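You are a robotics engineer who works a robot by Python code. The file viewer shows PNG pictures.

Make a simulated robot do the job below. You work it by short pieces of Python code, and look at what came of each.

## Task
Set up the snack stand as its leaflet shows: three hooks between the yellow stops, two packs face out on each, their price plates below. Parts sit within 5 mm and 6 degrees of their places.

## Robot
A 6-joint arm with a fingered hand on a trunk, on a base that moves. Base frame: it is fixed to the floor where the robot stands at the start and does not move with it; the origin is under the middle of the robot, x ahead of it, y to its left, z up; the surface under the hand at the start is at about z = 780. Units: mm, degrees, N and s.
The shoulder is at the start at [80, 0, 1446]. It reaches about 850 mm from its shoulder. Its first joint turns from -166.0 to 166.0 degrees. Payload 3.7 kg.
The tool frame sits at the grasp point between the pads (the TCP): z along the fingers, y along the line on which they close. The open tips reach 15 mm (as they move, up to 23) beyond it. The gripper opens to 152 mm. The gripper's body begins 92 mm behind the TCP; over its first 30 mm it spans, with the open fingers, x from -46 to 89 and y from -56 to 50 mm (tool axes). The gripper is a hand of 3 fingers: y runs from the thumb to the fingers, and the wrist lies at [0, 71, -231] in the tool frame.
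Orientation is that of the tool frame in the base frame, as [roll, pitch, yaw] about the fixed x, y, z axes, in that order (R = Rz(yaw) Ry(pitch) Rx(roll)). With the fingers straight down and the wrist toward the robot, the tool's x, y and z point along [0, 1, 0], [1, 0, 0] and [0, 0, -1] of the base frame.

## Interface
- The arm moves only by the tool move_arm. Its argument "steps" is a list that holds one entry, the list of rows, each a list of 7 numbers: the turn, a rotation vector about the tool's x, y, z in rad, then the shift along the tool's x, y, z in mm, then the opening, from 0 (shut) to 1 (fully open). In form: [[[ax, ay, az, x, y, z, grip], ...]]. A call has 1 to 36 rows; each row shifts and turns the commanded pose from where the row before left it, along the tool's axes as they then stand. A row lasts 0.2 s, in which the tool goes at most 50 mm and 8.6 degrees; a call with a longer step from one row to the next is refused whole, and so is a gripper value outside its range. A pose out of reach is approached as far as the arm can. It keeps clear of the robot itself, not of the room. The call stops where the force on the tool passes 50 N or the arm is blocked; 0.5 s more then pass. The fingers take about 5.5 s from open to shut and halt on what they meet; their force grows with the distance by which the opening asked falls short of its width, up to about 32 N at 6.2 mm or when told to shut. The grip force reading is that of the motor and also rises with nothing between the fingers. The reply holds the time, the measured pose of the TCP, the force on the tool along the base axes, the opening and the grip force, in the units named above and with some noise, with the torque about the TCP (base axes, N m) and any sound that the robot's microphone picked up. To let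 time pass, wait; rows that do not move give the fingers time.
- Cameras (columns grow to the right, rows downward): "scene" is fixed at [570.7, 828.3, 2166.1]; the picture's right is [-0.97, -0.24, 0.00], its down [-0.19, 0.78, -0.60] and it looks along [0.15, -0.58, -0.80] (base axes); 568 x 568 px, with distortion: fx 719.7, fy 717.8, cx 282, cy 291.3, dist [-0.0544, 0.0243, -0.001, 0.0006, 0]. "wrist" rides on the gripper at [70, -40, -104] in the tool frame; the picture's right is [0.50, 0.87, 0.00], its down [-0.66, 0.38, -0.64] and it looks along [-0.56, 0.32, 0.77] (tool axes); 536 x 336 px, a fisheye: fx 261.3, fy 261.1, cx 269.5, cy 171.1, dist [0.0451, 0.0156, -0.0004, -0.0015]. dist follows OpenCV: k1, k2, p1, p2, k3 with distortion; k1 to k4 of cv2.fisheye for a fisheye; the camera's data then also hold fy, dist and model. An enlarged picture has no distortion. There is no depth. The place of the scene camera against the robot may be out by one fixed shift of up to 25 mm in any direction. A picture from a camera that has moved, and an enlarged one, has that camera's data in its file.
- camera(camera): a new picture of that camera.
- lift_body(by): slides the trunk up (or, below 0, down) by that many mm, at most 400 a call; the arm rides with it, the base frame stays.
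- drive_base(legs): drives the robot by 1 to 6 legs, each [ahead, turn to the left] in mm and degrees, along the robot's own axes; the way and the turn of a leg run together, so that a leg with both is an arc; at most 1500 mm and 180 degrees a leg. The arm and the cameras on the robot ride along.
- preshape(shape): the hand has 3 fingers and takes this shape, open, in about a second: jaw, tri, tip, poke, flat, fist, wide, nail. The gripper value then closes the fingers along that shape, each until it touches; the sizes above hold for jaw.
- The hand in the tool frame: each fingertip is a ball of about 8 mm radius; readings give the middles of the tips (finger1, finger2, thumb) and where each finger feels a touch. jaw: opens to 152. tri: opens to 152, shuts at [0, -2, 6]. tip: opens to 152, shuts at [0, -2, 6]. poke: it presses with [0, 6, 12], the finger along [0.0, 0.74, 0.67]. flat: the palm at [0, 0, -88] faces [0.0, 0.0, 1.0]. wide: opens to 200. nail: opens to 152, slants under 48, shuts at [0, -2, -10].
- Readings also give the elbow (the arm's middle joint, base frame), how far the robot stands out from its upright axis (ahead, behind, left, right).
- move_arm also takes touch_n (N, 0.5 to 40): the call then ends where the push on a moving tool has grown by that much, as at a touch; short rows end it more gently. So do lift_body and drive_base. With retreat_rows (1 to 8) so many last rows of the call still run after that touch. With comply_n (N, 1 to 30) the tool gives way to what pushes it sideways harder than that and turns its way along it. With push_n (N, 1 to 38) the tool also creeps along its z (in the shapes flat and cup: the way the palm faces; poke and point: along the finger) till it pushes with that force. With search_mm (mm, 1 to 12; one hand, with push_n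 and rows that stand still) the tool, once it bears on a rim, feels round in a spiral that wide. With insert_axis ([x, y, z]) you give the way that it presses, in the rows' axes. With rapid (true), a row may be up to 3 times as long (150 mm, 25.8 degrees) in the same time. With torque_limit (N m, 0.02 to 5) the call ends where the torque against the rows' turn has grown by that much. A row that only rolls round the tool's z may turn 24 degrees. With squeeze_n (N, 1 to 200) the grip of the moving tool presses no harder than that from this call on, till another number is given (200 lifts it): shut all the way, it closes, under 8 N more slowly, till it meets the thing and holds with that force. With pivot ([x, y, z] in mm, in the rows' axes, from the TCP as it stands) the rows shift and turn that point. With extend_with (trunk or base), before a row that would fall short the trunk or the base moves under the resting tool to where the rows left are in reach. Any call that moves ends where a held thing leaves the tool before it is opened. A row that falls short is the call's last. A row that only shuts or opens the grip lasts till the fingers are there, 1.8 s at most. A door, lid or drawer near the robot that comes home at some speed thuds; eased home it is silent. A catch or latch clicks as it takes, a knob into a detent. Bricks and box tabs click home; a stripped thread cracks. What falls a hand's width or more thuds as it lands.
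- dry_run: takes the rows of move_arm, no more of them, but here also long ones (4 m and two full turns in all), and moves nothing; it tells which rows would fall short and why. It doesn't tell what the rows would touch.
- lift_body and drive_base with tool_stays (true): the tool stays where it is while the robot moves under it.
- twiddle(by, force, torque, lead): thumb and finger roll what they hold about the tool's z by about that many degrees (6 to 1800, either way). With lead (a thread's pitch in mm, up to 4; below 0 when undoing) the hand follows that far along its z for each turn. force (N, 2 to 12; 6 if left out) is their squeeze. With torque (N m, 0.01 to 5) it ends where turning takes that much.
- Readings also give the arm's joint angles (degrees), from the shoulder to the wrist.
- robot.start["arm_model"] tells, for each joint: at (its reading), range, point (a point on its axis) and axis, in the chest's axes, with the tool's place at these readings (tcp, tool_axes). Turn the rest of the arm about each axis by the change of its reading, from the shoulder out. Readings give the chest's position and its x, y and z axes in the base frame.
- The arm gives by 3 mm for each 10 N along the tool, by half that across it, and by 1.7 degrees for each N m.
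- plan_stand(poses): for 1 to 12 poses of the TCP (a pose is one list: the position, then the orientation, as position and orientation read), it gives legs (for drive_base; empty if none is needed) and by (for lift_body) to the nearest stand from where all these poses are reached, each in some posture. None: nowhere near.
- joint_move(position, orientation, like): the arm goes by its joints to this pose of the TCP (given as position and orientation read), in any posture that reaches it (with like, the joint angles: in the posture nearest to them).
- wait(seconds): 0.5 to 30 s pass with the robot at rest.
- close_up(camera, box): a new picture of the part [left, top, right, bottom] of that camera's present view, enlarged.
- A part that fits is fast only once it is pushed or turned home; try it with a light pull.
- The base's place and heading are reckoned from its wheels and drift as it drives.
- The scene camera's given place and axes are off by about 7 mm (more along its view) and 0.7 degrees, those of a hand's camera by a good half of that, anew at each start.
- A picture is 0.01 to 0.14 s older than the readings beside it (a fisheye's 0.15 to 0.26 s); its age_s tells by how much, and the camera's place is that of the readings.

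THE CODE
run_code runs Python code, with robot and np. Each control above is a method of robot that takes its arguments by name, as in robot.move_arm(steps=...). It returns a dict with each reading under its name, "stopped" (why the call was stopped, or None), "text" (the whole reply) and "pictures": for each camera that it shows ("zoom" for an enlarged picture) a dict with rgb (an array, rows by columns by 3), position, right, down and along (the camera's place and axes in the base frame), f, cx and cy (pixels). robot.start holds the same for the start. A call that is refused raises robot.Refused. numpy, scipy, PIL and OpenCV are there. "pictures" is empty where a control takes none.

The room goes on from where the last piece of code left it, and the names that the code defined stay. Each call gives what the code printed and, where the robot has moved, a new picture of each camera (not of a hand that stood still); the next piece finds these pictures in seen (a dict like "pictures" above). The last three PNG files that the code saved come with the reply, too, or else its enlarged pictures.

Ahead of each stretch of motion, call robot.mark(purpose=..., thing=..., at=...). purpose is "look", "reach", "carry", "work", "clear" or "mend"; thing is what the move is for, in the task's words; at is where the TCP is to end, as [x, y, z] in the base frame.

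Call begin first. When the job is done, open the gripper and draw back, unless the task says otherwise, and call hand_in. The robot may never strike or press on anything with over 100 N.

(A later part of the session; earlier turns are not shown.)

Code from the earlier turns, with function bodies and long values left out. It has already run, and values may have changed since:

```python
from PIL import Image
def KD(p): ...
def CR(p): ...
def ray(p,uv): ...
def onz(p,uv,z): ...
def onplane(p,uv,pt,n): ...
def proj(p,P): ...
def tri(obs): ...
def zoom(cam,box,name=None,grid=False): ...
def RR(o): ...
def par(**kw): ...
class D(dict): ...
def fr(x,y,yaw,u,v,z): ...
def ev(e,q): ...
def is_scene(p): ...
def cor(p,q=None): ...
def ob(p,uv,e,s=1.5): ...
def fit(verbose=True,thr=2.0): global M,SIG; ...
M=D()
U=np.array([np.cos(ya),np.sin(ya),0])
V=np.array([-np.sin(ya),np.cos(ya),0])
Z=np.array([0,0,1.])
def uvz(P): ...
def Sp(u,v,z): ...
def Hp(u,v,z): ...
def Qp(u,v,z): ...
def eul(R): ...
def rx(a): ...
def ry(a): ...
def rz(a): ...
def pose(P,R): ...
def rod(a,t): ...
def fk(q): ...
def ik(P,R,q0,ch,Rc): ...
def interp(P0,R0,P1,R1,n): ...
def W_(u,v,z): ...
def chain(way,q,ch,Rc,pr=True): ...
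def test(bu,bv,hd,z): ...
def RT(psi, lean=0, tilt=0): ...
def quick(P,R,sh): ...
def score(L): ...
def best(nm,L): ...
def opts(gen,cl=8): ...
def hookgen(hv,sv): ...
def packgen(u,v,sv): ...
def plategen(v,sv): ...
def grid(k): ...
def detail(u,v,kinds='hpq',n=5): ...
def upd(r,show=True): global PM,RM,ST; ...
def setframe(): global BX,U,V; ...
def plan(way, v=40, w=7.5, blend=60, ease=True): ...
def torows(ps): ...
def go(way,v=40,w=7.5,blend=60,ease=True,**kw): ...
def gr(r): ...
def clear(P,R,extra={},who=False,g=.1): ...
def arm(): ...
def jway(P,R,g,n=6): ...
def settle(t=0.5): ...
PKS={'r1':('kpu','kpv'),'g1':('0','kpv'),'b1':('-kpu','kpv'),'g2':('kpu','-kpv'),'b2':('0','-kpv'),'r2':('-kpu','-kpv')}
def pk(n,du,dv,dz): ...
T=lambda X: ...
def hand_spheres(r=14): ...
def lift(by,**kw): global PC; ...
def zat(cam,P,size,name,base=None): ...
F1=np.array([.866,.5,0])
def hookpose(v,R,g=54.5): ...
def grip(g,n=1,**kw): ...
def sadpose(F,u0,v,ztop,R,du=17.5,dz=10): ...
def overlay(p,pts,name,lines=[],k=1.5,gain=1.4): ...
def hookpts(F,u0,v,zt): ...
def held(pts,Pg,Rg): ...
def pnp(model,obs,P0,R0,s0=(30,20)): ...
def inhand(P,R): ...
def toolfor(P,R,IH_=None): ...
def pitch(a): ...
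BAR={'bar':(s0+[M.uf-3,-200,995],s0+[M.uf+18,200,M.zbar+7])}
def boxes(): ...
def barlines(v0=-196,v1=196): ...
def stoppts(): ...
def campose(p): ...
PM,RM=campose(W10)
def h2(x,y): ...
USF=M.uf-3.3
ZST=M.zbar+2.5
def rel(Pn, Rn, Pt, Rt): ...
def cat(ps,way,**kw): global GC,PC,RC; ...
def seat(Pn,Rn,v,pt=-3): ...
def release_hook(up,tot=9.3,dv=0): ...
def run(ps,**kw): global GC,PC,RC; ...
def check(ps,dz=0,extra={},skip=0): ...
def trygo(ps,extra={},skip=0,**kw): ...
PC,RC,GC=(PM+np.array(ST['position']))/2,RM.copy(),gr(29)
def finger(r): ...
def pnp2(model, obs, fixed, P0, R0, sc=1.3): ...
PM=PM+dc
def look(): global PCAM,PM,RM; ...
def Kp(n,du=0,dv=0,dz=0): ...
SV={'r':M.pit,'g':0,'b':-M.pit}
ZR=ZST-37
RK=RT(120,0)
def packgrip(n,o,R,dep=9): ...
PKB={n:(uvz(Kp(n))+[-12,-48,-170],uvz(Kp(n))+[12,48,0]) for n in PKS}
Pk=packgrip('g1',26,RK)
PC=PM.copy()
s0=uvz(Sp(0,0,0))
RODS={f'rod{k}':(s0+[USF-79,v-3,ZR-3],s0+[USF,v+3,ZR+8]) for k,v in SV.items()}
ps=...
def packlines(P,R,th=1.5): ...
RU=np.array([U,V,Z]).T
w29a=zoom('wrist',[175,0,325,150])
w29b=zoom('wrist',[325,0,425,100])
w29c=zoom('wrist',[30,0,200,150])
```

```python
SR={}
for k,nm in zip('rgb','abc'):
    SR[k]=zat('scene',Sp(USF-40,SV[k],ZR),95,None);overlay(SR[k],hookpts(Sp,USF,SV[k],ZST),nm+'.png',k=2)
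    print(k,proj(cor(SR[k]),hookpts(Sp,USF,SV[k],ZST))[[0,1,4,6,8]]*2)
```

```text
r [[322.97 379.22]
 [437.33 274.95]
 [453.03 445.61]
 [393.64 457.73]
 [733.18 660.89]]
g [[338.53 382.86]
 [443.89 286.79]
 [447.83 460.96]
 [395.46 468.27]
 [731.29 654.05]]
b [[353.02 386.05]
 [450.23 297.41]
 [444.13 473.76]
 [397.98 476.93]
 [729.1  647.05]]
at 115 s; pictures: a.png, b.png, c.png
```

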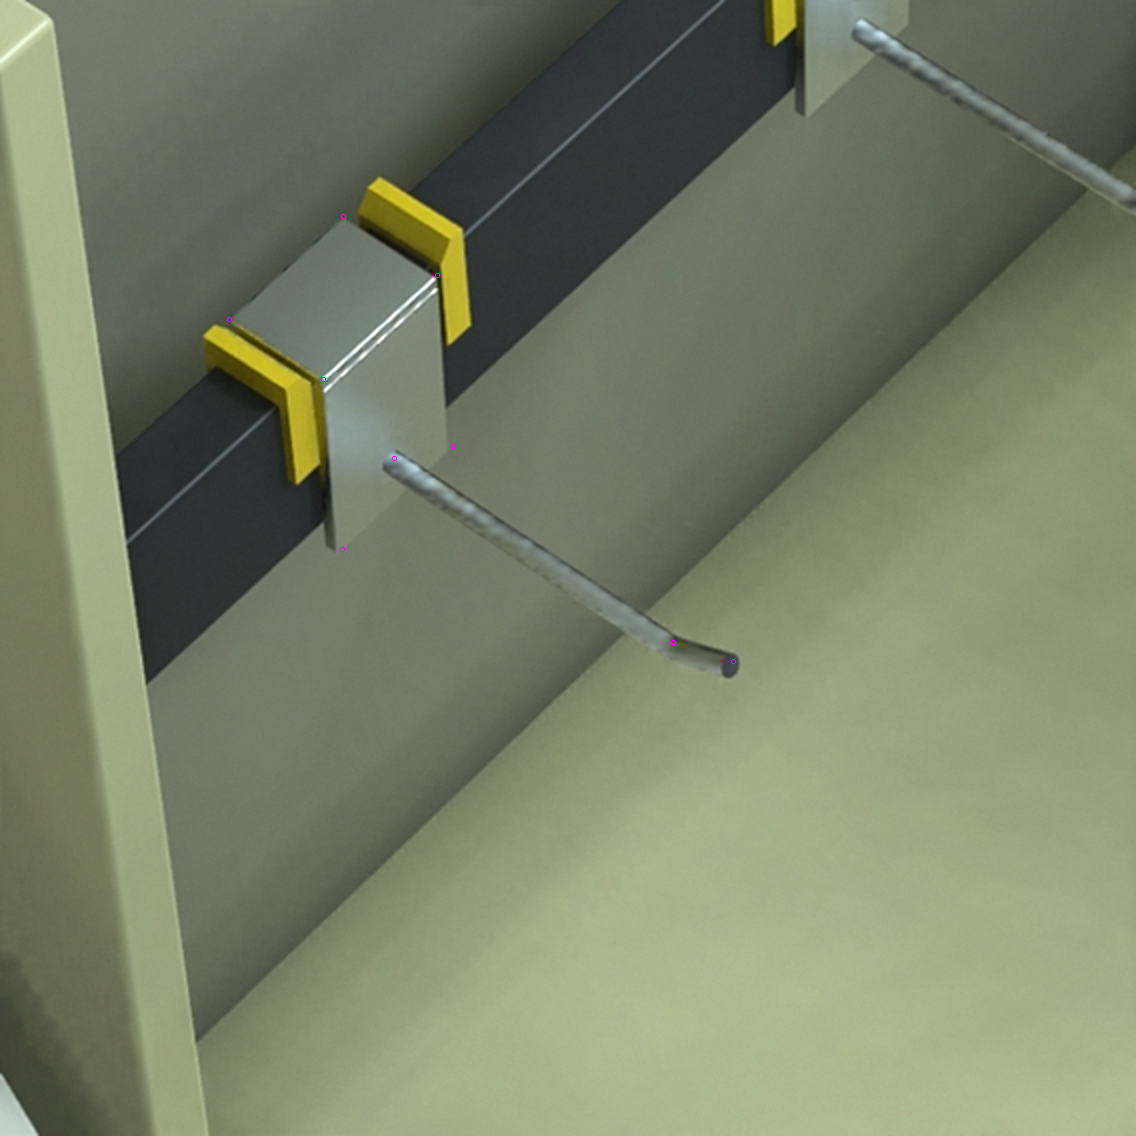

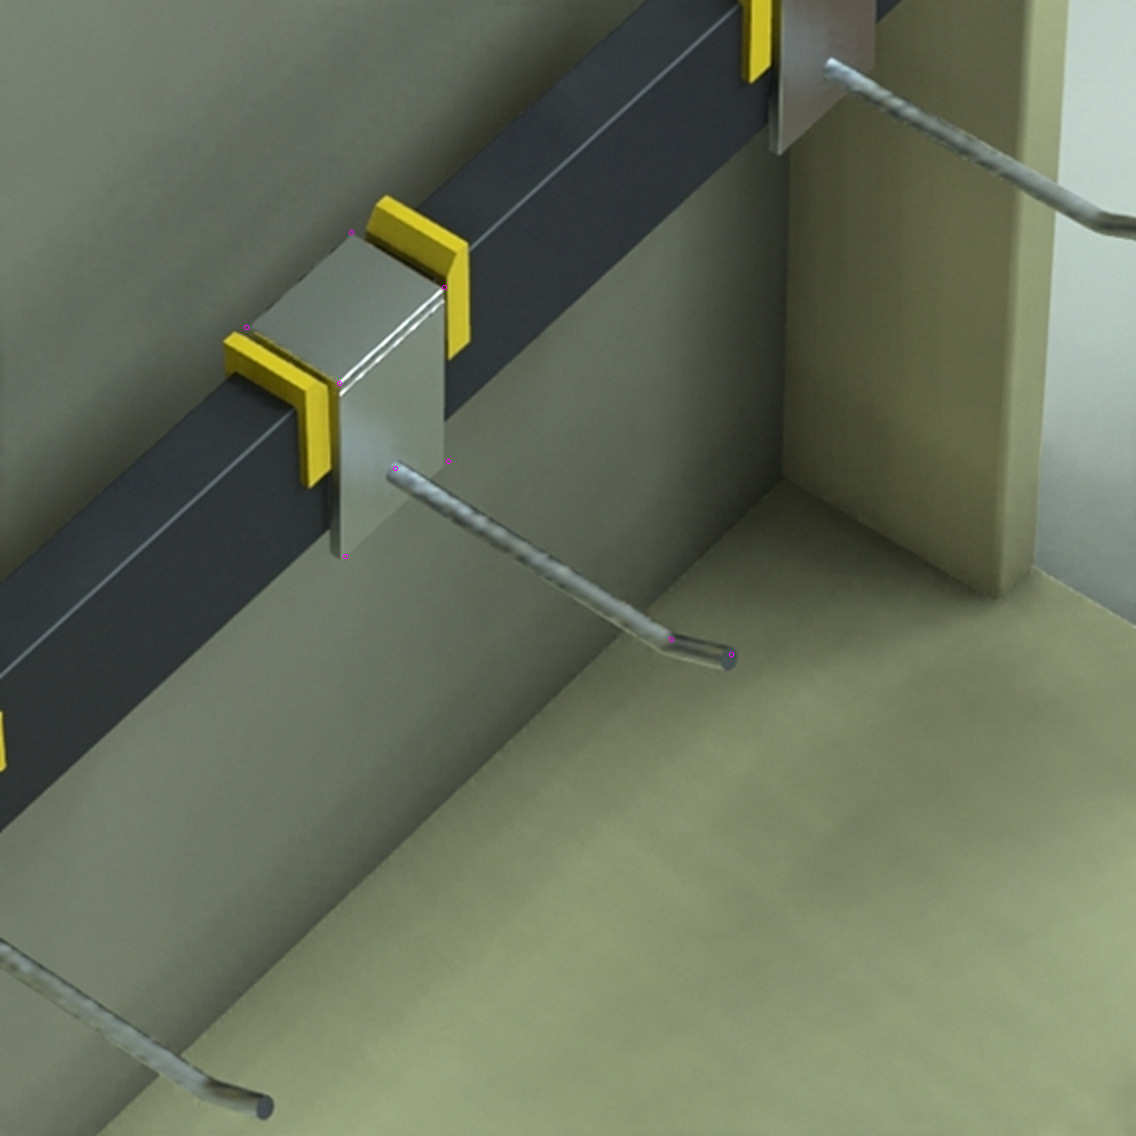

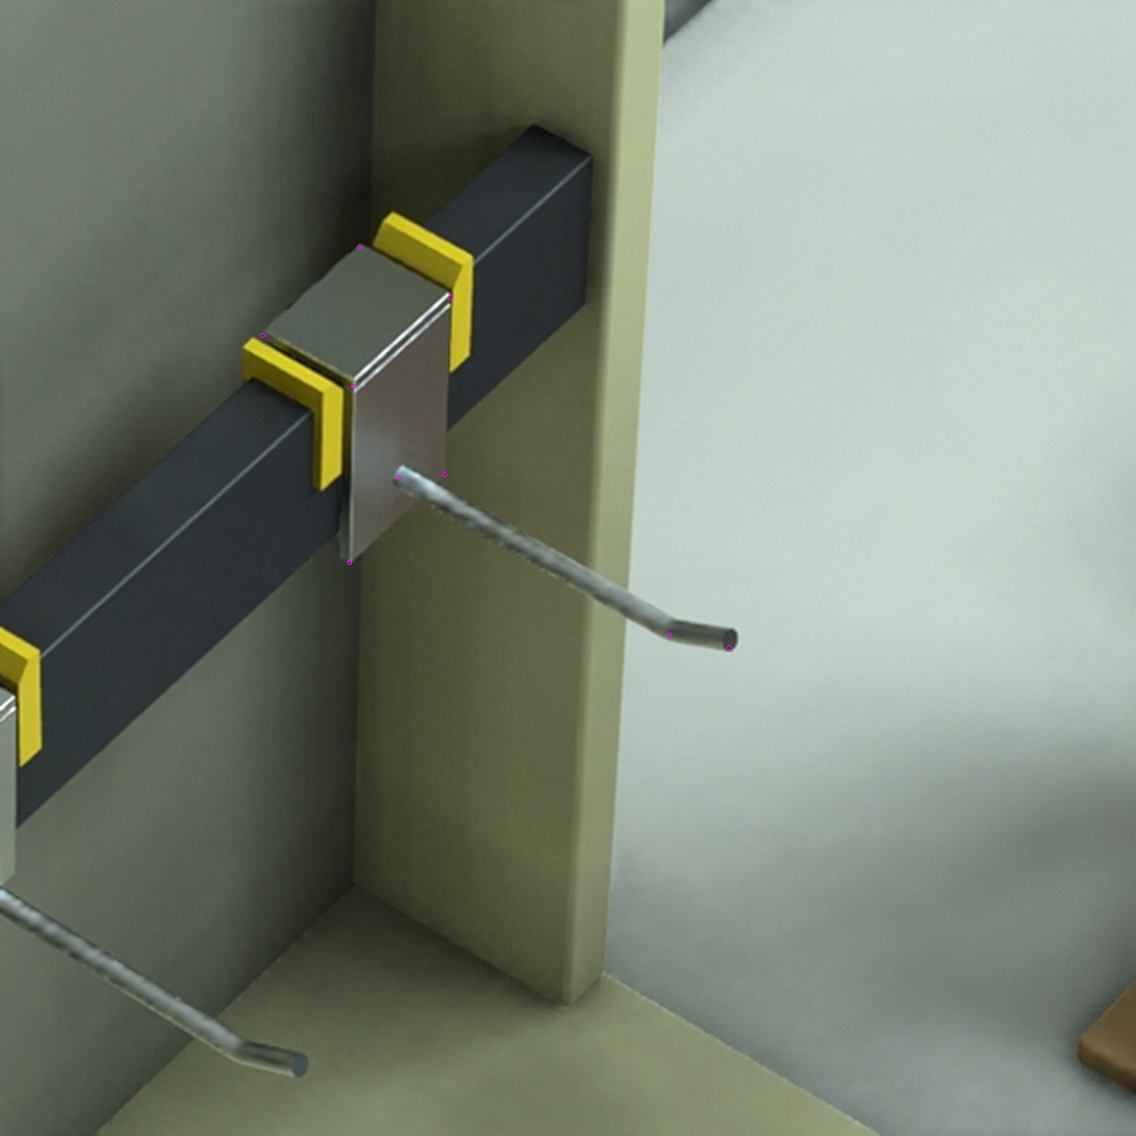

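```python
par(kth=(1,.5))
for p,uv,n,a in [(w29a,(267,192),'g1',('-kth','-kw',0)),(w29a,(248,205),'g1',('kth','-kw',0)),(w29a,(799,1026),'g1',('-kth','kw',0)),(w29a,(785,1036),'g1',('kth','kw',0)),(w29a,(350,137),'g1',('-kth','-kw','-khd')),(w29a,(780,866),'g1',('-kth','kw','-khd')),
 (w29b,(725,937),'b1',('kth','kw',0)),(w29b,(752,923),'b1',('-kth','kw',0)),(w29b,(534,781),'b1',('kth','kw','-khd')),(w29b,(450,99),'b1',('kth','-ksw','-ks1')),(w29b,(490,102),'b1',('kth','-ksw','-ks0')),(w29b,(527,441),'b1',('kth','ksw','-ks1')),(w29b,(567,458),'b1',('kth','ksw','-ks0')),
 (w29c,(440,558),'g2',('-kth','kw',0)),(w29c,(605,505),'g2',('-kth','kw','-khd')),(w29c,(3,60),'g2',('-kth','-ksw','-ks0')),(w29c,(72,71),'g2',('-kth','-ksw','-ks1')),(w29c,(232,283),'g2',('-kth','ksw','-ks0')),(w29c,(279,281),'g2',('-kth','ksw','-ks1')),(w29c,(661,761),'r1',('-kth','-kw',0)),(w29c,(770,680),'r1',('-kth','-kw','-khd')),(w29c,(881,125),'b2',('-kth','kw',0)),(w29c,(863,139),'b2',('kth','kw',0))]:
    ob(p,h2(*uv),pk(n,*a),1.5)
ob(w29a,h2(838,598),'K(-kbu,kpv+kbv,kz+kbh)',2);ob(w29a,h2(331,97),'K(kbu,kpv-kbv,kz+kbh)',2);ob(w29a,h2(447,817),'K(kpu-kbu,kpv+kbv,kz+kbh)',2)
fit(False,3);setframe();USF=M.uf-3.3;ZST=M.zbar+2.5;ZR=ZST-37;RU=np.array([U,V,Z]).T
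print({k:round(v,2) for k,v in M.items() if k[0] in 'kw' or k in('zbar','uf','sx','sy')})
RK=RT(120,0);Pk=packgrip('g1',25,RK,9.5);print(uvz(Pk))
OFF=PC-(PM+np.array(ST['position']))/2
go([(Pk+OFF+Z*25,RK,gr(21)),(Pk+OFF*[1,1,0],RK,gr(18))],v=18,blend=12)
W30=look();w30=zoom('wrist',[150,20,400,270]);overlay(w30,[],'a.png',packlines(Kp('g1'),RU,1),k=2);print(uvz(PM-Pk))
```

```text
cost 95.52560453051117 260
{'wdx': np.float64(-1.59), 'wdy': np.float64(-2.36), 'wdz': np.float64(1.55), 'wrx': np.float64(0.03), 'wry': np.float64(-0.02), 'wrz': np.float64(0.04), 'sx': np.float64(745.62), 'sy': np.float64(-120.47), 'uf': np.float64(151.98), 'zbar': np.float64(1035.25), 'kx': np.float64(536.07), 'ky': np.float64(-453.99), 'kyaw': np.float64(-23.47), 'kz': np.float64(784.36), 'kpu': np.float64(90.19), 'kpv': np.float64(66.07), 'kbu': np.float64(17.34), 'kbv': np.float64(54.16), 'kbh': np.float64(27.01), 'kt': np.float64(952.37), 'kw': np.float64(47.85), 'khd': np.float64(40.15), 'ksw': np.float64(11.9), 'ks0': np.float64(12.03), 'ks1': np.float64(19.8), 'kr1u': np.float64(-0.38), 'kr1v': np.float64(-0.0), 'kr1a': np.float64(0.05), 'kg1u': np.float64(-0.3), 'kg1v': np.float64(-0.16), 'kg1a': np.float64(-0.2), 'kb1u': np.float64(0.1), 'kb1v': np.float64(-0.53), 'kb1a': np.float64(-0.07), 'kg2u': np.float64(-0.16), 'kg2v': np.float64(0.46), 'kg2a': np.float64(-0.0), 'kb2u': np.float64(-0.4), 'kb2v': np.float64(0.47), 'kb2a': np.float64(0.06), 'kr2u': np.float64(-0.11), 'kr2v': np.float64(0.02), 'kr2a': np.float64(-0.15), 'kth': np.float64(1.07)}
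[ 674.43 -113.86  948.87]
rows 5 ikerr 0.0 margin (16.4, 0) minelbow 102 clear (141.9, 'table', 0, 4) elbowz 1059 qend [  49.   23.  102.  -21.  -90. -152.]
stopped: None | t 116.4 uvz [ 675.79 -112.98  949.9 ] F [-0.46 -0.2   0.3 ] T [ 0.02 -0.01 -0.03] w 18.1 gf 0.0
  tips [[11.0, 6.0, 3.5], [-8.2, 6.0, 3.8], [-0.1, -12.7, 3.9]] q [49.2, 23.3, 0.0, 101.8, -21.4, -90.5, -152.5] chest [223.5, 1.3, 1358.6] {"joints allow a turn about the tool's z of": [60.0, -20.0]}
  err [0.09 0.31 1.03] [-0.01  0.22 -0.09]
stopped: None | t 117.0 uvz [ 675.71 -112.79  950.1 ] F [ 0.34  0.47 -0.1 ] T [ 0.03 -0.05 -0.01] w 20.6 gf 0.1
  tips [[16.3, 11.0, 6.0], [-15.6, 8.9, 6.8], [0.4, -19.0, 6.0]] q [49.2, 23.2, 0.0, 101.8, -21.5, -90.6, -152.5] chest [223.4, 1.3, 1358.6] {'mean force': [-0.17, -0.14, -0.5]}
  cam-read [-1.35 -0.77 -0.22] off(cam) [-1.35 -0.27  1.01] off(read) [0.01 0.5  1.23] [ 0.01  0.19 -0.15]
[-0.08  0.3   1.01]
at 117 s; pictures: scene, wrist, a.png
```

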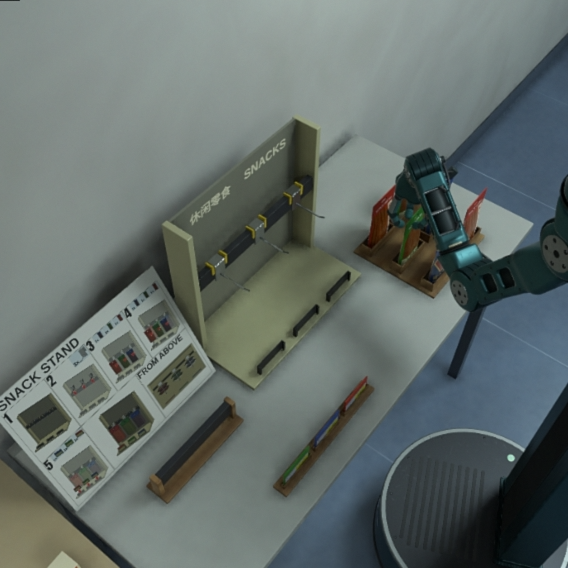

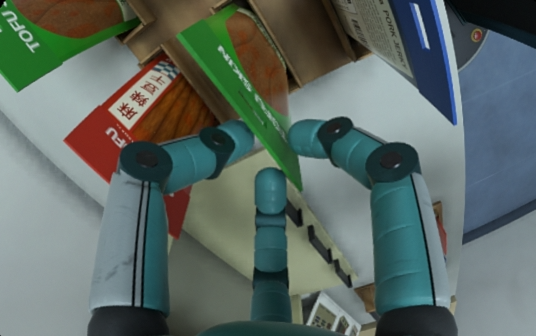

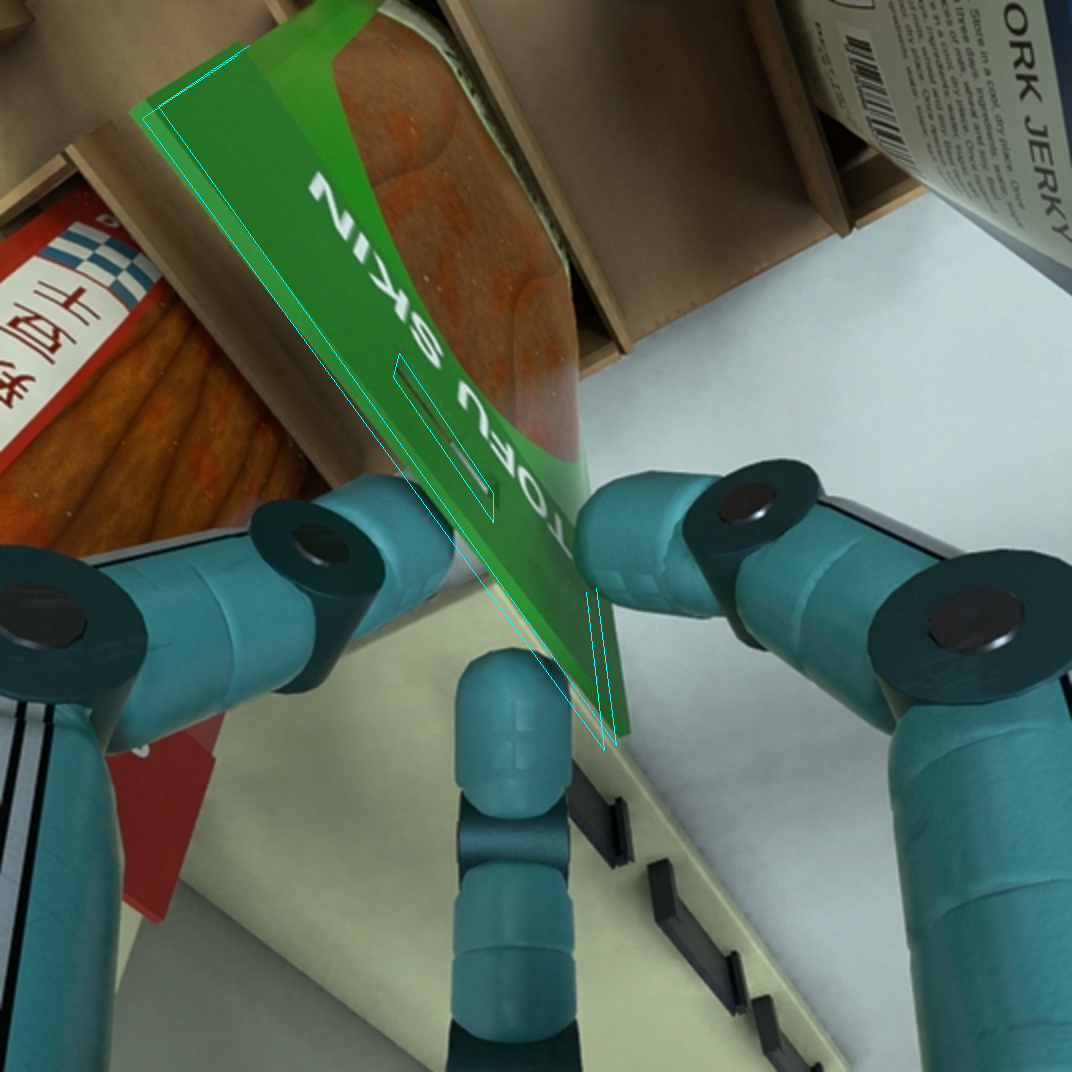

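```python
PKM={'TRf':(-1,-48,0),'TRb':(1,-48,0),'TLf':(-1,48,0),'TLb':(1,48,0),'HR':(-1,-48,-40),'HL':(-1,48,-40),'sTR':(-1,-12,-12),'sTL':(-1,12,-12),'sBR':(-1,-12,-20),'sBL':(-1,12,-20)}
d=-Z*1.0-U*0.5
r=run([(PC+d,RC,0),(PC+d,RC,0),(PC+d,RC,0)],squeeze_n=16)
W31=look();w31=zoom('wrist',[150,20,400,270]);overlay(w31,[],'a.png',packlines(Kp('g1'),RU,1),k=2)
```

```text
stopped: None | t 118.0 uvz [ 673.28 -111.44  950.2 ] F [-0.2   0.46  0.9 ] T [ 0.01 -0.01 -0.01] w 0.2 gf 8.5
  tips [[10.2, 6.1, 7.3], [-7.3, 3.9, 7.1], [0.1, -9.0, 7.2]] q [49.1, 23.1, 0.0, 102.0, -21.5, -90.5, -152.4] chest [223.3, 1.4, 1358.7] {'mean force': [-0.4, -0.04, 0.22], 'touch': [[4.5, 3.8, 7.4], None, [2.1, -4.1, 6.8]], "joints allow a turn about the tool's z of": [60.0, -20.0]}
  err [-1.93  1.84  2.33] [-0.01  0.22 -0.09]
stopped: None | t 118.5 uvz [ 673.83 -111.97  947.9 ] F [-0.47 -0.42 -0.9 ] T [0.01 0.02 0.01] w 1.4 gf 16.0
  tips [[8.9, 4.7, 5.8], [-5.3, 2.9, 5.0], [0.9, -7.0, 4.9]] q [49.1, 23.0, 0.0, 101.9, -21.5, -90.4, -152.4] chest [223.5, 1.2, 1358.6] {'mean force': [0.01, 0.2, 0.42], 'touch': [[3.8, 1.6, 5.9], None, None]}
  cam-read [1.01 0.34 0.8 ] off(cam) [-0.37  1.66  0.84] off(read) [-1.37  1.32  0.03] [ 0.    0.14 -0.29]
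at 118 s; pictures: scene, wrist, a.png
```

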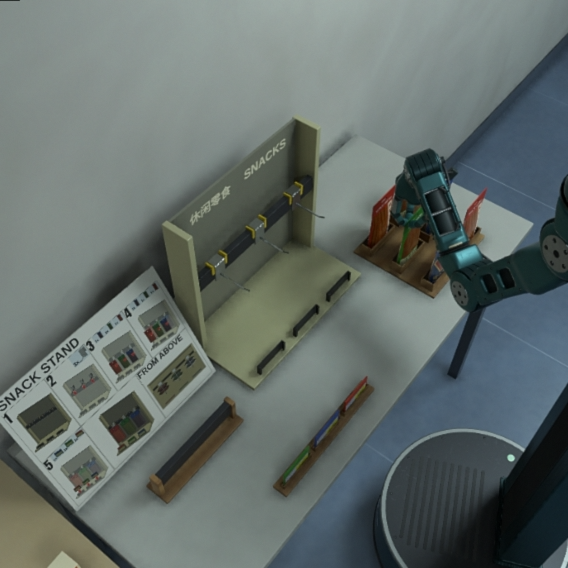

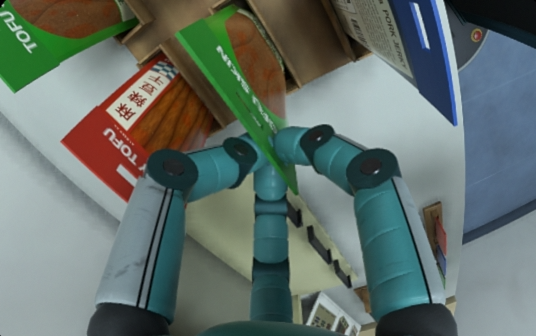

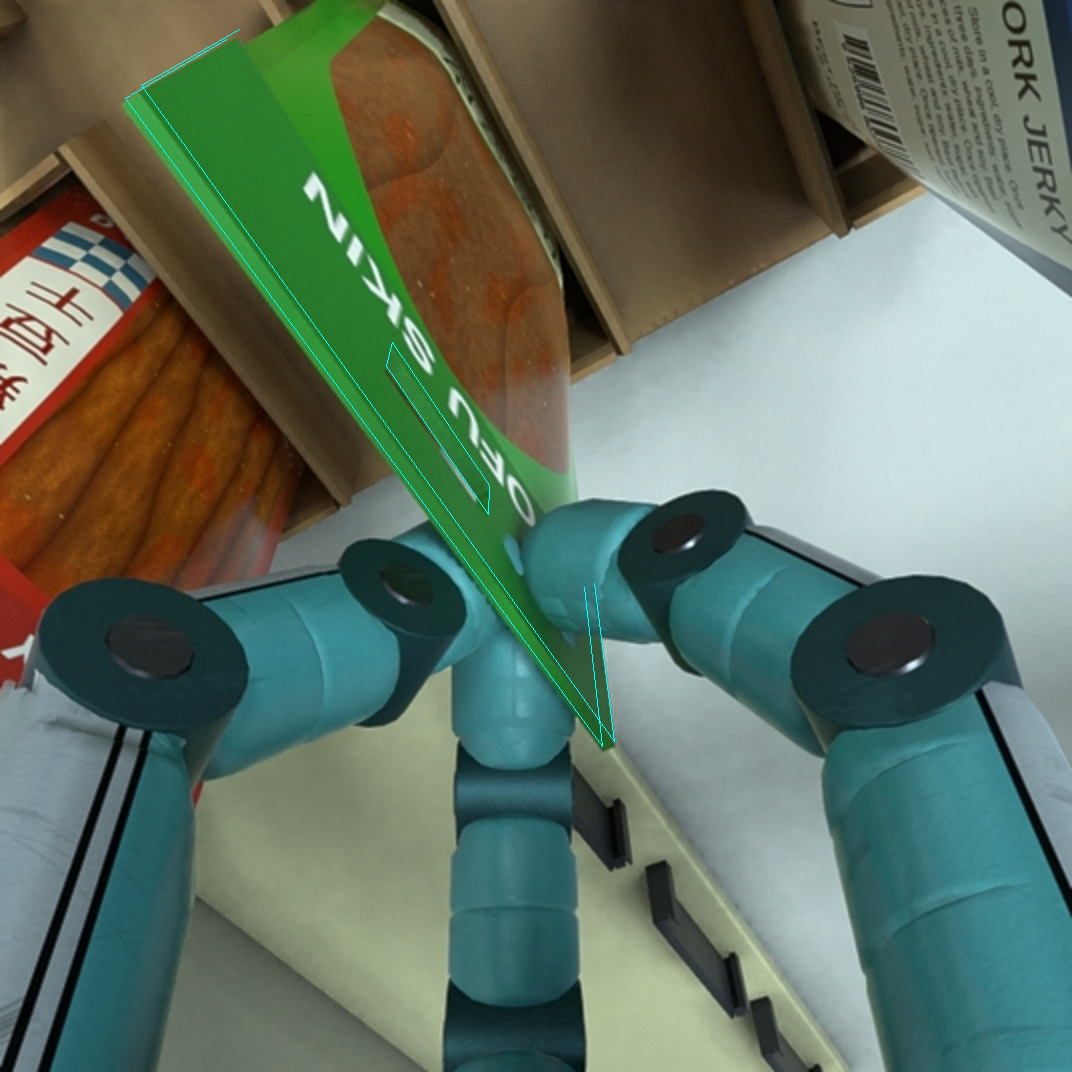

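```python
robot.mark(purpose='carry',thing='green pack',at=list(Sp(USF-32,25,ZR+11)))
IH=inhand(Kp('g1'),RU)
go([(PC+Z*48,RC,0)],v=12)
def heldpose(): return PM+RM@IH[0],RM@IH[1]
W32=look();w32=zoom('wrist',[150,0,400,250]);overlay(w32,[],'a.png',packlines(*heldpose(),1),k=2);sg32=zat('scene',PM-Z*50,120,None);overlay(sg32,[],'b.png',packlines(*heldpose(),1),k=2)
```

```text
rows 7 ikerr 0.0 margin (16.4, 6) minelbow 102 clear (144.1, 'table', 0, 0) elbowz 1059 qend [  49.   27.  106.  -22.  -98. -156.]
stopped: None | t 120.2 uvz [ 675.27 -112.54  995.8 ] F [ 0.66  0.5  -0.9 ] T [ 0.01 -0.01 -0.02] w 1.4 gf 16.3
  tips [[8.9, 4.7, 5.8], [-5.3, 2.9, 5.0], [0.9, -7.0, 4.9]] q [49.0, 27.4, 0.0, 106.3, -21.8, -98.6, -155.6] chest [223.5, 1.2, 1358.6] {'touch': [[4.0, 2.6, 5.9], None, None], "joints allow a turn about the tool's z of": [40.0, -20.0]}
  err [ 0.07  0.74 -0.07] [-0.01  0.22 -0.09]
stopped: None | t 120.7 uvz [ 675.36 -112.5   995.8 ] F [-0.11  0.5  -0.7 ] T [0.06 0.01 0.03] w 1.4 gf 15.9
  tips [[8.9, 4.7, 5.8], [-5.3, 2.9, 5.0], [0.9, -7.0, 4.9]] q [49.0, 27.4, 0.0, 106.3, -21.8, -98.6, -155.6] chest [223.5, 1.2, 1358.6] {'mean force': [0.02, -0.34, -0.42], 'touch': [[4.0, 1.9, 5.9], None, None]}
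  cam-read [-0.27  1.15  1.71] off(cam) [-0.1   1.93  1.64] off(read) [ 0.16  0.78 -0.07] [ 0.05  0.23 -0.12]
at 121 s; pictures: scene, wrist, a.png, b.png
```

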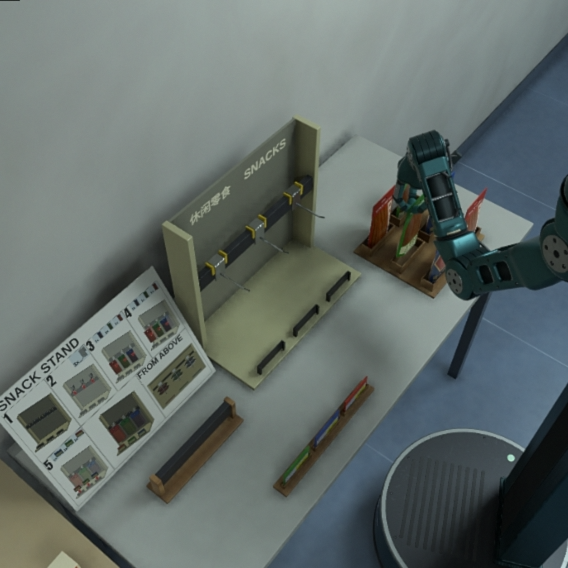

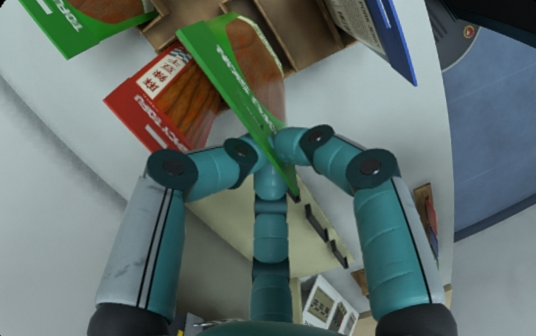

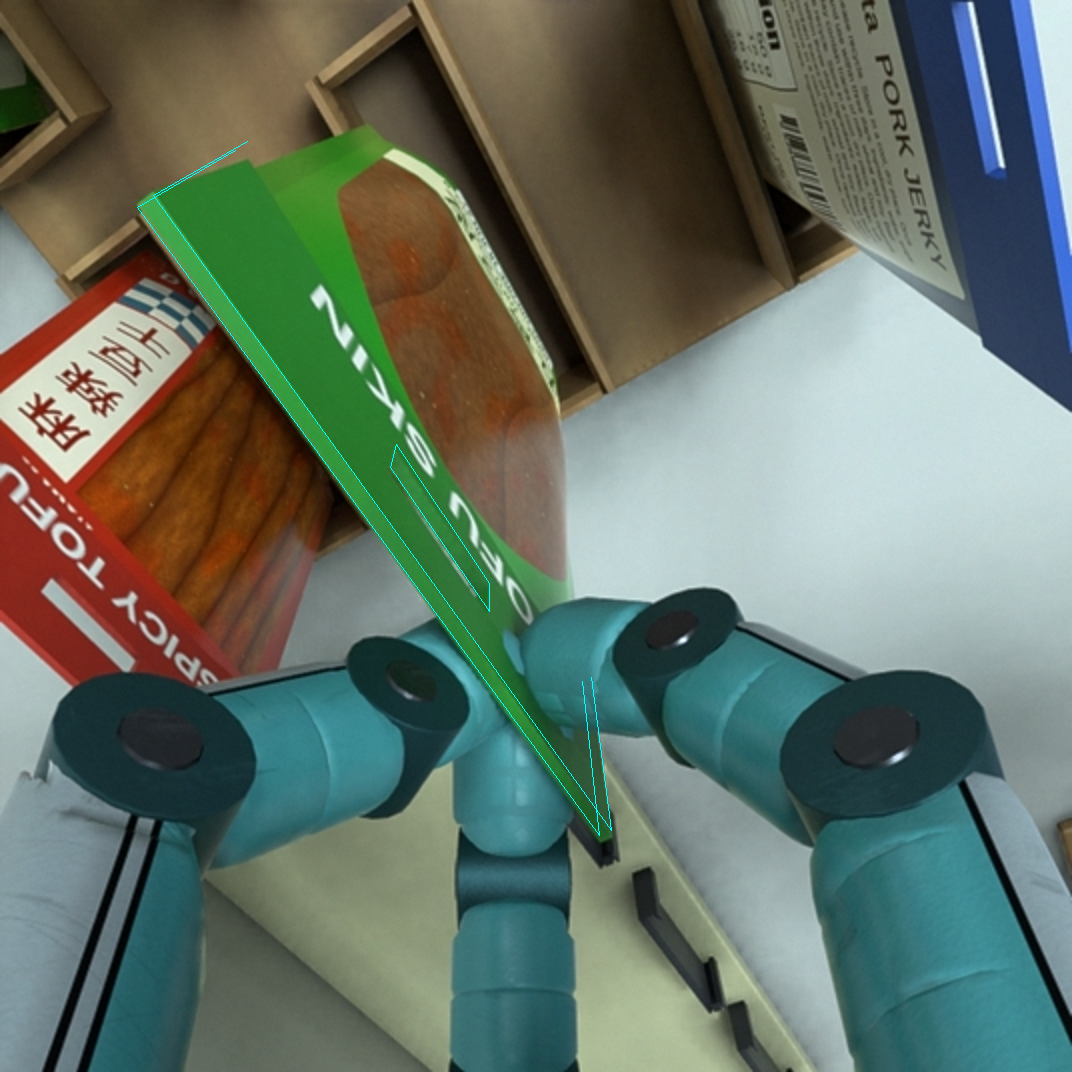

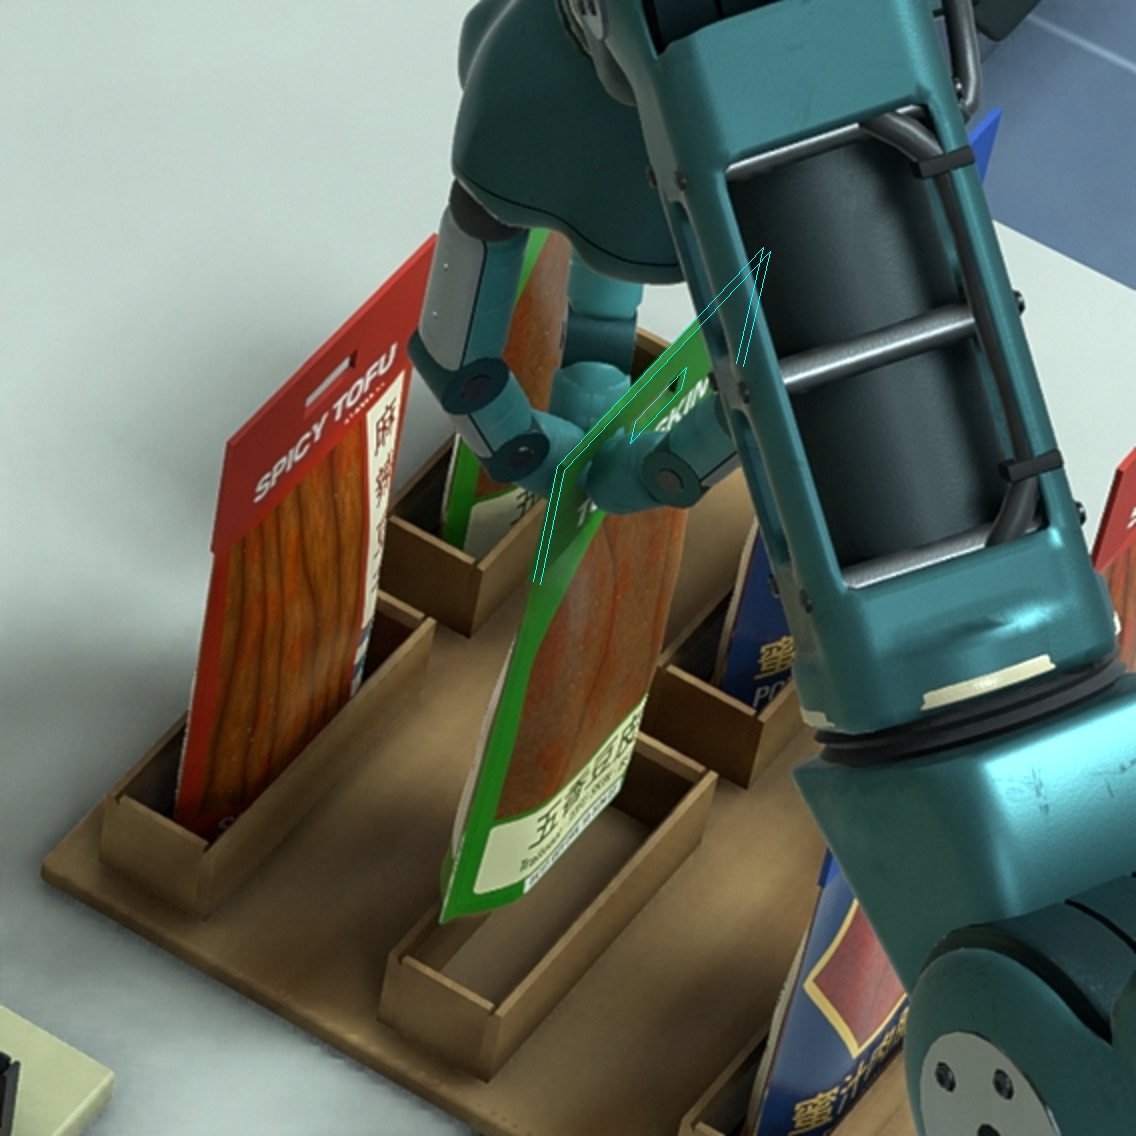

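```python
PKM.update(BL=(0,46,-168),BR=(0,-46,-168))
o=[(w32,k,h2(*uv)) for k,uv in dict(TRf=(152,192),TRb=(136,204),TLf=(613,836),TLb=(602,843),HR=(247,160)).items()]
Pn,Rn=pnp(PKM,o,*heldpose())
Pn2,Rn2,dc=pnp2(PKM,o+[(sg32,'BL',h2(441,922)),(sg32,'TLf',h2(563,470)),(sg32,'HL',h2(535,590))],[],Pn,Rn)
settle(2);w32b=zoom('wrist',[150,0,400,250])
Image.fromarray(np.clip(np.abs(w32b['rgb'].astype(int)-w32['rgb'])*4,0,255).astype(np.uint8)).save('a.png')
```

```text
pnp [ 672.5  -138.9  1000.57] rot(u,v,z) [ 2.7  -1.63  0.87] res [-0.1 -0.2  0.2  0.2  0.2  0.5 -0.2 -0.5 -0.   0. ] sig [0.16 0.15 0.37 0.42 0.4  0.21]
pnp2 [ 672.31 -138.    999.71] rot [ 2.55 -1.67  0.82] camshift [-0.17  0.85 -0.9 ] res [-0.  -0.   0.3  0.3  0.2  0.4 -0.2 -0.5 -0.2 -0.3  0.1  0.5  0.8  0.7 -0.8 -1.5]
stopped: None | t 122.7 uvz [ 675.36 -112.5   995.7 ] F [-0.3  0.2 -1. ] T [ 0.02 -0.01 -0.01] w 1.4 gf 15.8
  tips [[8.9, 4.7, 5.8], [-5.3, 2.9, 5.0], [0.9, -7.0, 4.9]] q [49.0, 27.4, 0.0, 106.3, -21.8, -98.6, -155.6] chest [223.5, 1.2, 1358.6] {'mean force': [-0.01, -0.14, -0.94], 'touch': [[4.2, 2.4, 5.6], None, None]}
at 123 s; pictures: scene, wrist, a.png
```

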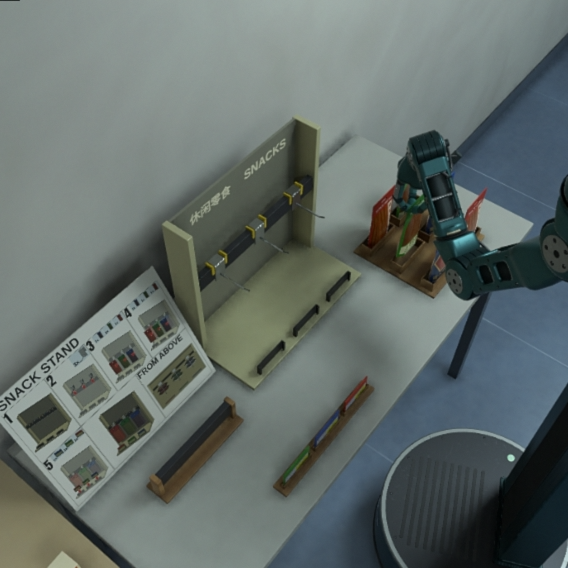

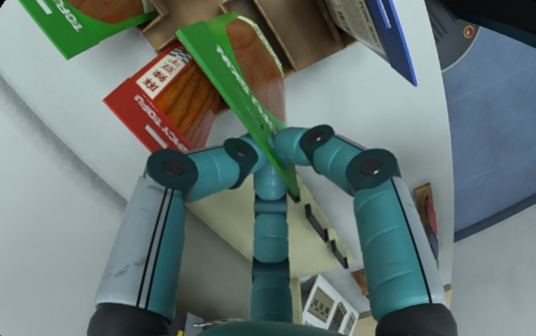

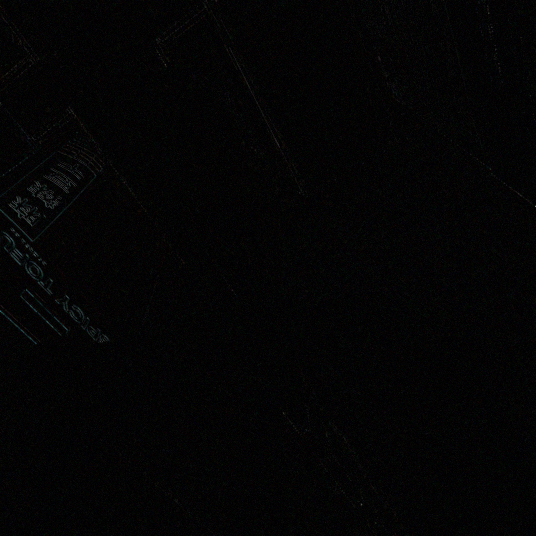

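```python
IH=inhand(Pn,Rn)
TIP={}
for k,uv,dv in [('r',(730,666),0.1),('g',(729,657),0.1),('b',(730,638),-0.4)]:
    TIP[k]=onplane(cor(SR[k]),h2(*uv),Sp(0,SV[k]+dv,0),V);print(k,uvz(TIP[k]-Sp(USF,SV[k],ZST)))
OFF=PC-(PM+campose(W32)[0])/2
PM,RM=campose(W32)
IH=inhand(Pn,Rn)
Pt,Rt=toolfor(TIP['g']-U*12+Z*16,RU)
ps=plan([(PC+V*100+U*15+Z*14,RC,0),(Pt+OFF-U*28-V*45+Z*3,Rt,0),(Pt+OFF,Rt,0)],v=30,blend=[60,40])
if trygo(ps,{**BAR,**RODS}):
    W33=look();w33=zoom('wrist',[110,0,360,250]);overlay(w33,hookpts(Sp,USF,0,ZST),'a.png',packlines(*heldpose(),1),k=2);sg33=zat('scene',TIP['g']-Z*30,110,None);overlay(sg33,[TIP['g']],'b.png',packlines(*heldpose(),1),k=2)
```

```text
r [-77.43   0.1  -33.41]
g [-77.54   0.1  -32.75]
b [-77.65  -0.4  -29.85]
rows 14 ikerr 0.0 margin (4.9, 9) minelbow 73 clear (1.7, 'rodg', 14, 12) elbowz 1068 qend [   5.   46.   73.  -43. -107. -120.]
every row is in reach
stopped: None | t 126.0 uvz [ 792.85  211.44 1017.7 ] F [-0.64 -0.28 -0.9 ] T [-0.01 -0.01  0.  ] w 1.4 gf 16.2
  tips [[8.9, 4.7, 5.8], [-5.3, 2.9, 5.0], [0.9, -7.0, 4.9]] q [5.4, 46.3, 0.0, 73.6, -43.3, -107.6, -120.1] chest [223.7, 1.4, 1358.6] {'touch': [[4.3, 1.7, 5.9], None, None], "joints allow a turn about the tool's z of": [20.0, -60.0]}
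  err [-1.58  0.93  1.88] [ 0.08  0.25 -0.16]
stopped: None | t 126.5 uvz [ 792.98  211.39 1017.3 ] F [-0.45  0.03 -0.9 ] T [ 0.04 -0.01 -0.01] w 1.4 gf 16.2
  tips [[8.9, 4.7, 5.8], [-5.3, 2.9, 5.0], [0.9, -7.0, 4.9]] q [5.4, 46.2, 0.0, 73.5, -43.3, -107.5, -120.1] chest [223.6, 1.4, 1358.6] {'mean force': [0.25, 0.19, -1.21], 'touch': [[4.2, 1.1, 6.3], None, None]}
  cam-read [ 1.01 -1.5   2.16] off(cam) [-0.43 -0.63  3.64] off(read) [-1.45  0.88  1.48] [ 0.3   0.17 -0.21]
at 126 s; pictures: scene, wrist, a.png, b.png
```

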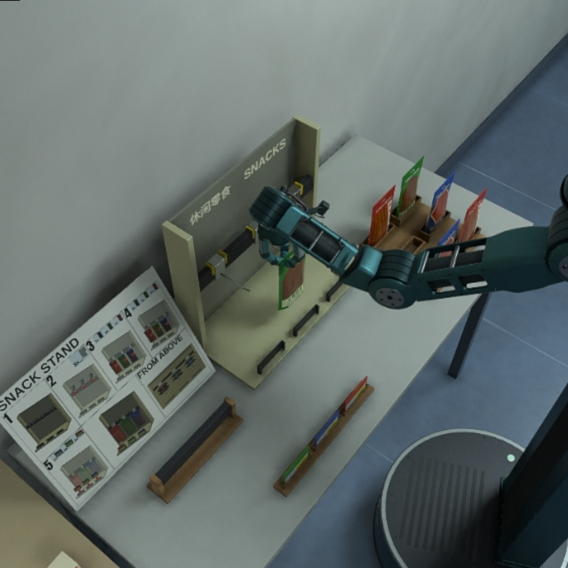

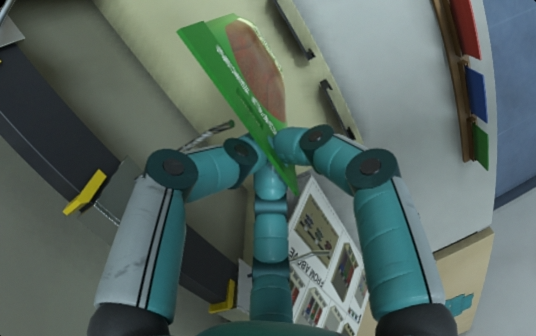

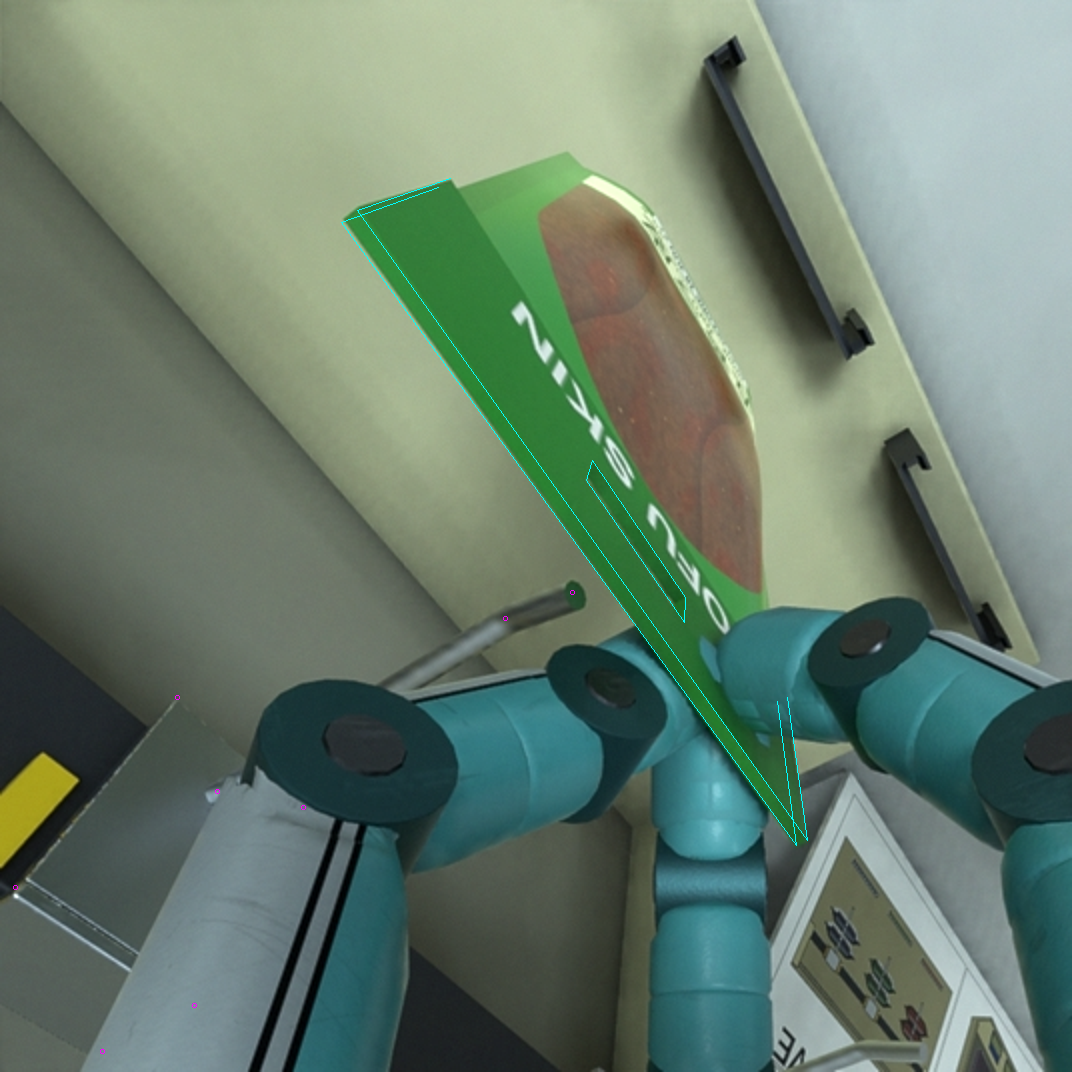

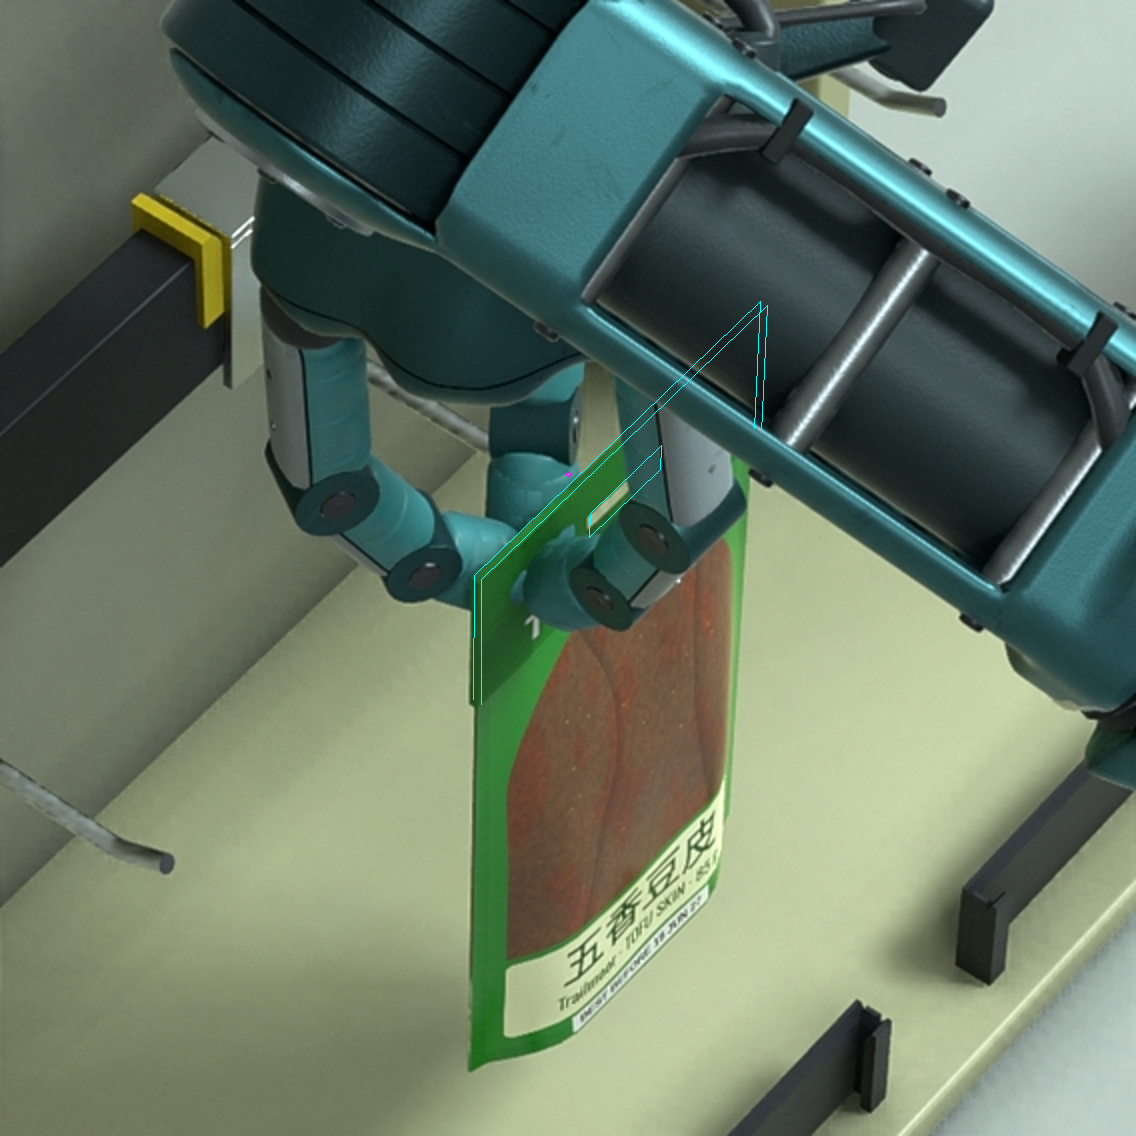

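```python
o=[(w33,k,h2(*uv)) for k,uv in dict(TRf=(357,208),TRb=(342,219),TLf=(808,841),TLb=(797,847),HR=(451,179)).items()]+[(sg33,k,h2(*uv)) for k,uv in dict(BL=(470,1072),TLf=(481,580),HL=(479,708),sTL=(588,517),sBL=(588,541)).items()]
fx=[(w33,TIP['g'],h2(575,595)),(w33,Sp(M.uf-M.sfu,-M.so,M.zbar-M.sb),h2(44,752)),(w33,Sp(M.uf-M.sfu,-M.si,M.zbar-M.sb),h2(80,780))]
Pn,Rn,dc=pnp2(PKM,o,fx,*heldpose())
print('slot-tip',uvz(Pn+Rn@[0,0,-16]-TIP['g']))
Pw,Rw=pnp(PKM,o[:5],*heldpose());print(uvz(Pw+Rw@[0,0,-16]-TIP['g']))
```

```text
pnp2 [ 791.39  182.61 1022.3 ] rot [ 1.29  0.06 -0.03] camshift [ 0.39  0.33 -1.22] res [-0.4 -1.1 -0.4 -0.4  0.4  0.5  0.1  0.1  0.4  1.2  0.7 -0.5 -0.4  0.9 -0.7 -0.  -0.1  0.1 -0.6  0.8 -2.2 -1.3  1.7  1.3  0.9  0.4]
slot-tip [-12.18  -1.58   1.31]
pnp [ 790.98  182.48 1023.6 ] rot(u,v,z) [ 0.69  0.13 -0.22] res [ 0.  -0.3 -0.   0.3  0.2  0.2 -0.2 -0.2 -0.   0. ] sig [0.15 0.16 0.38 0.43 0.41 0.21]
[-12.61  -1.87   2.61]
at 126 s; pictures: none, as the robot has not moved
```

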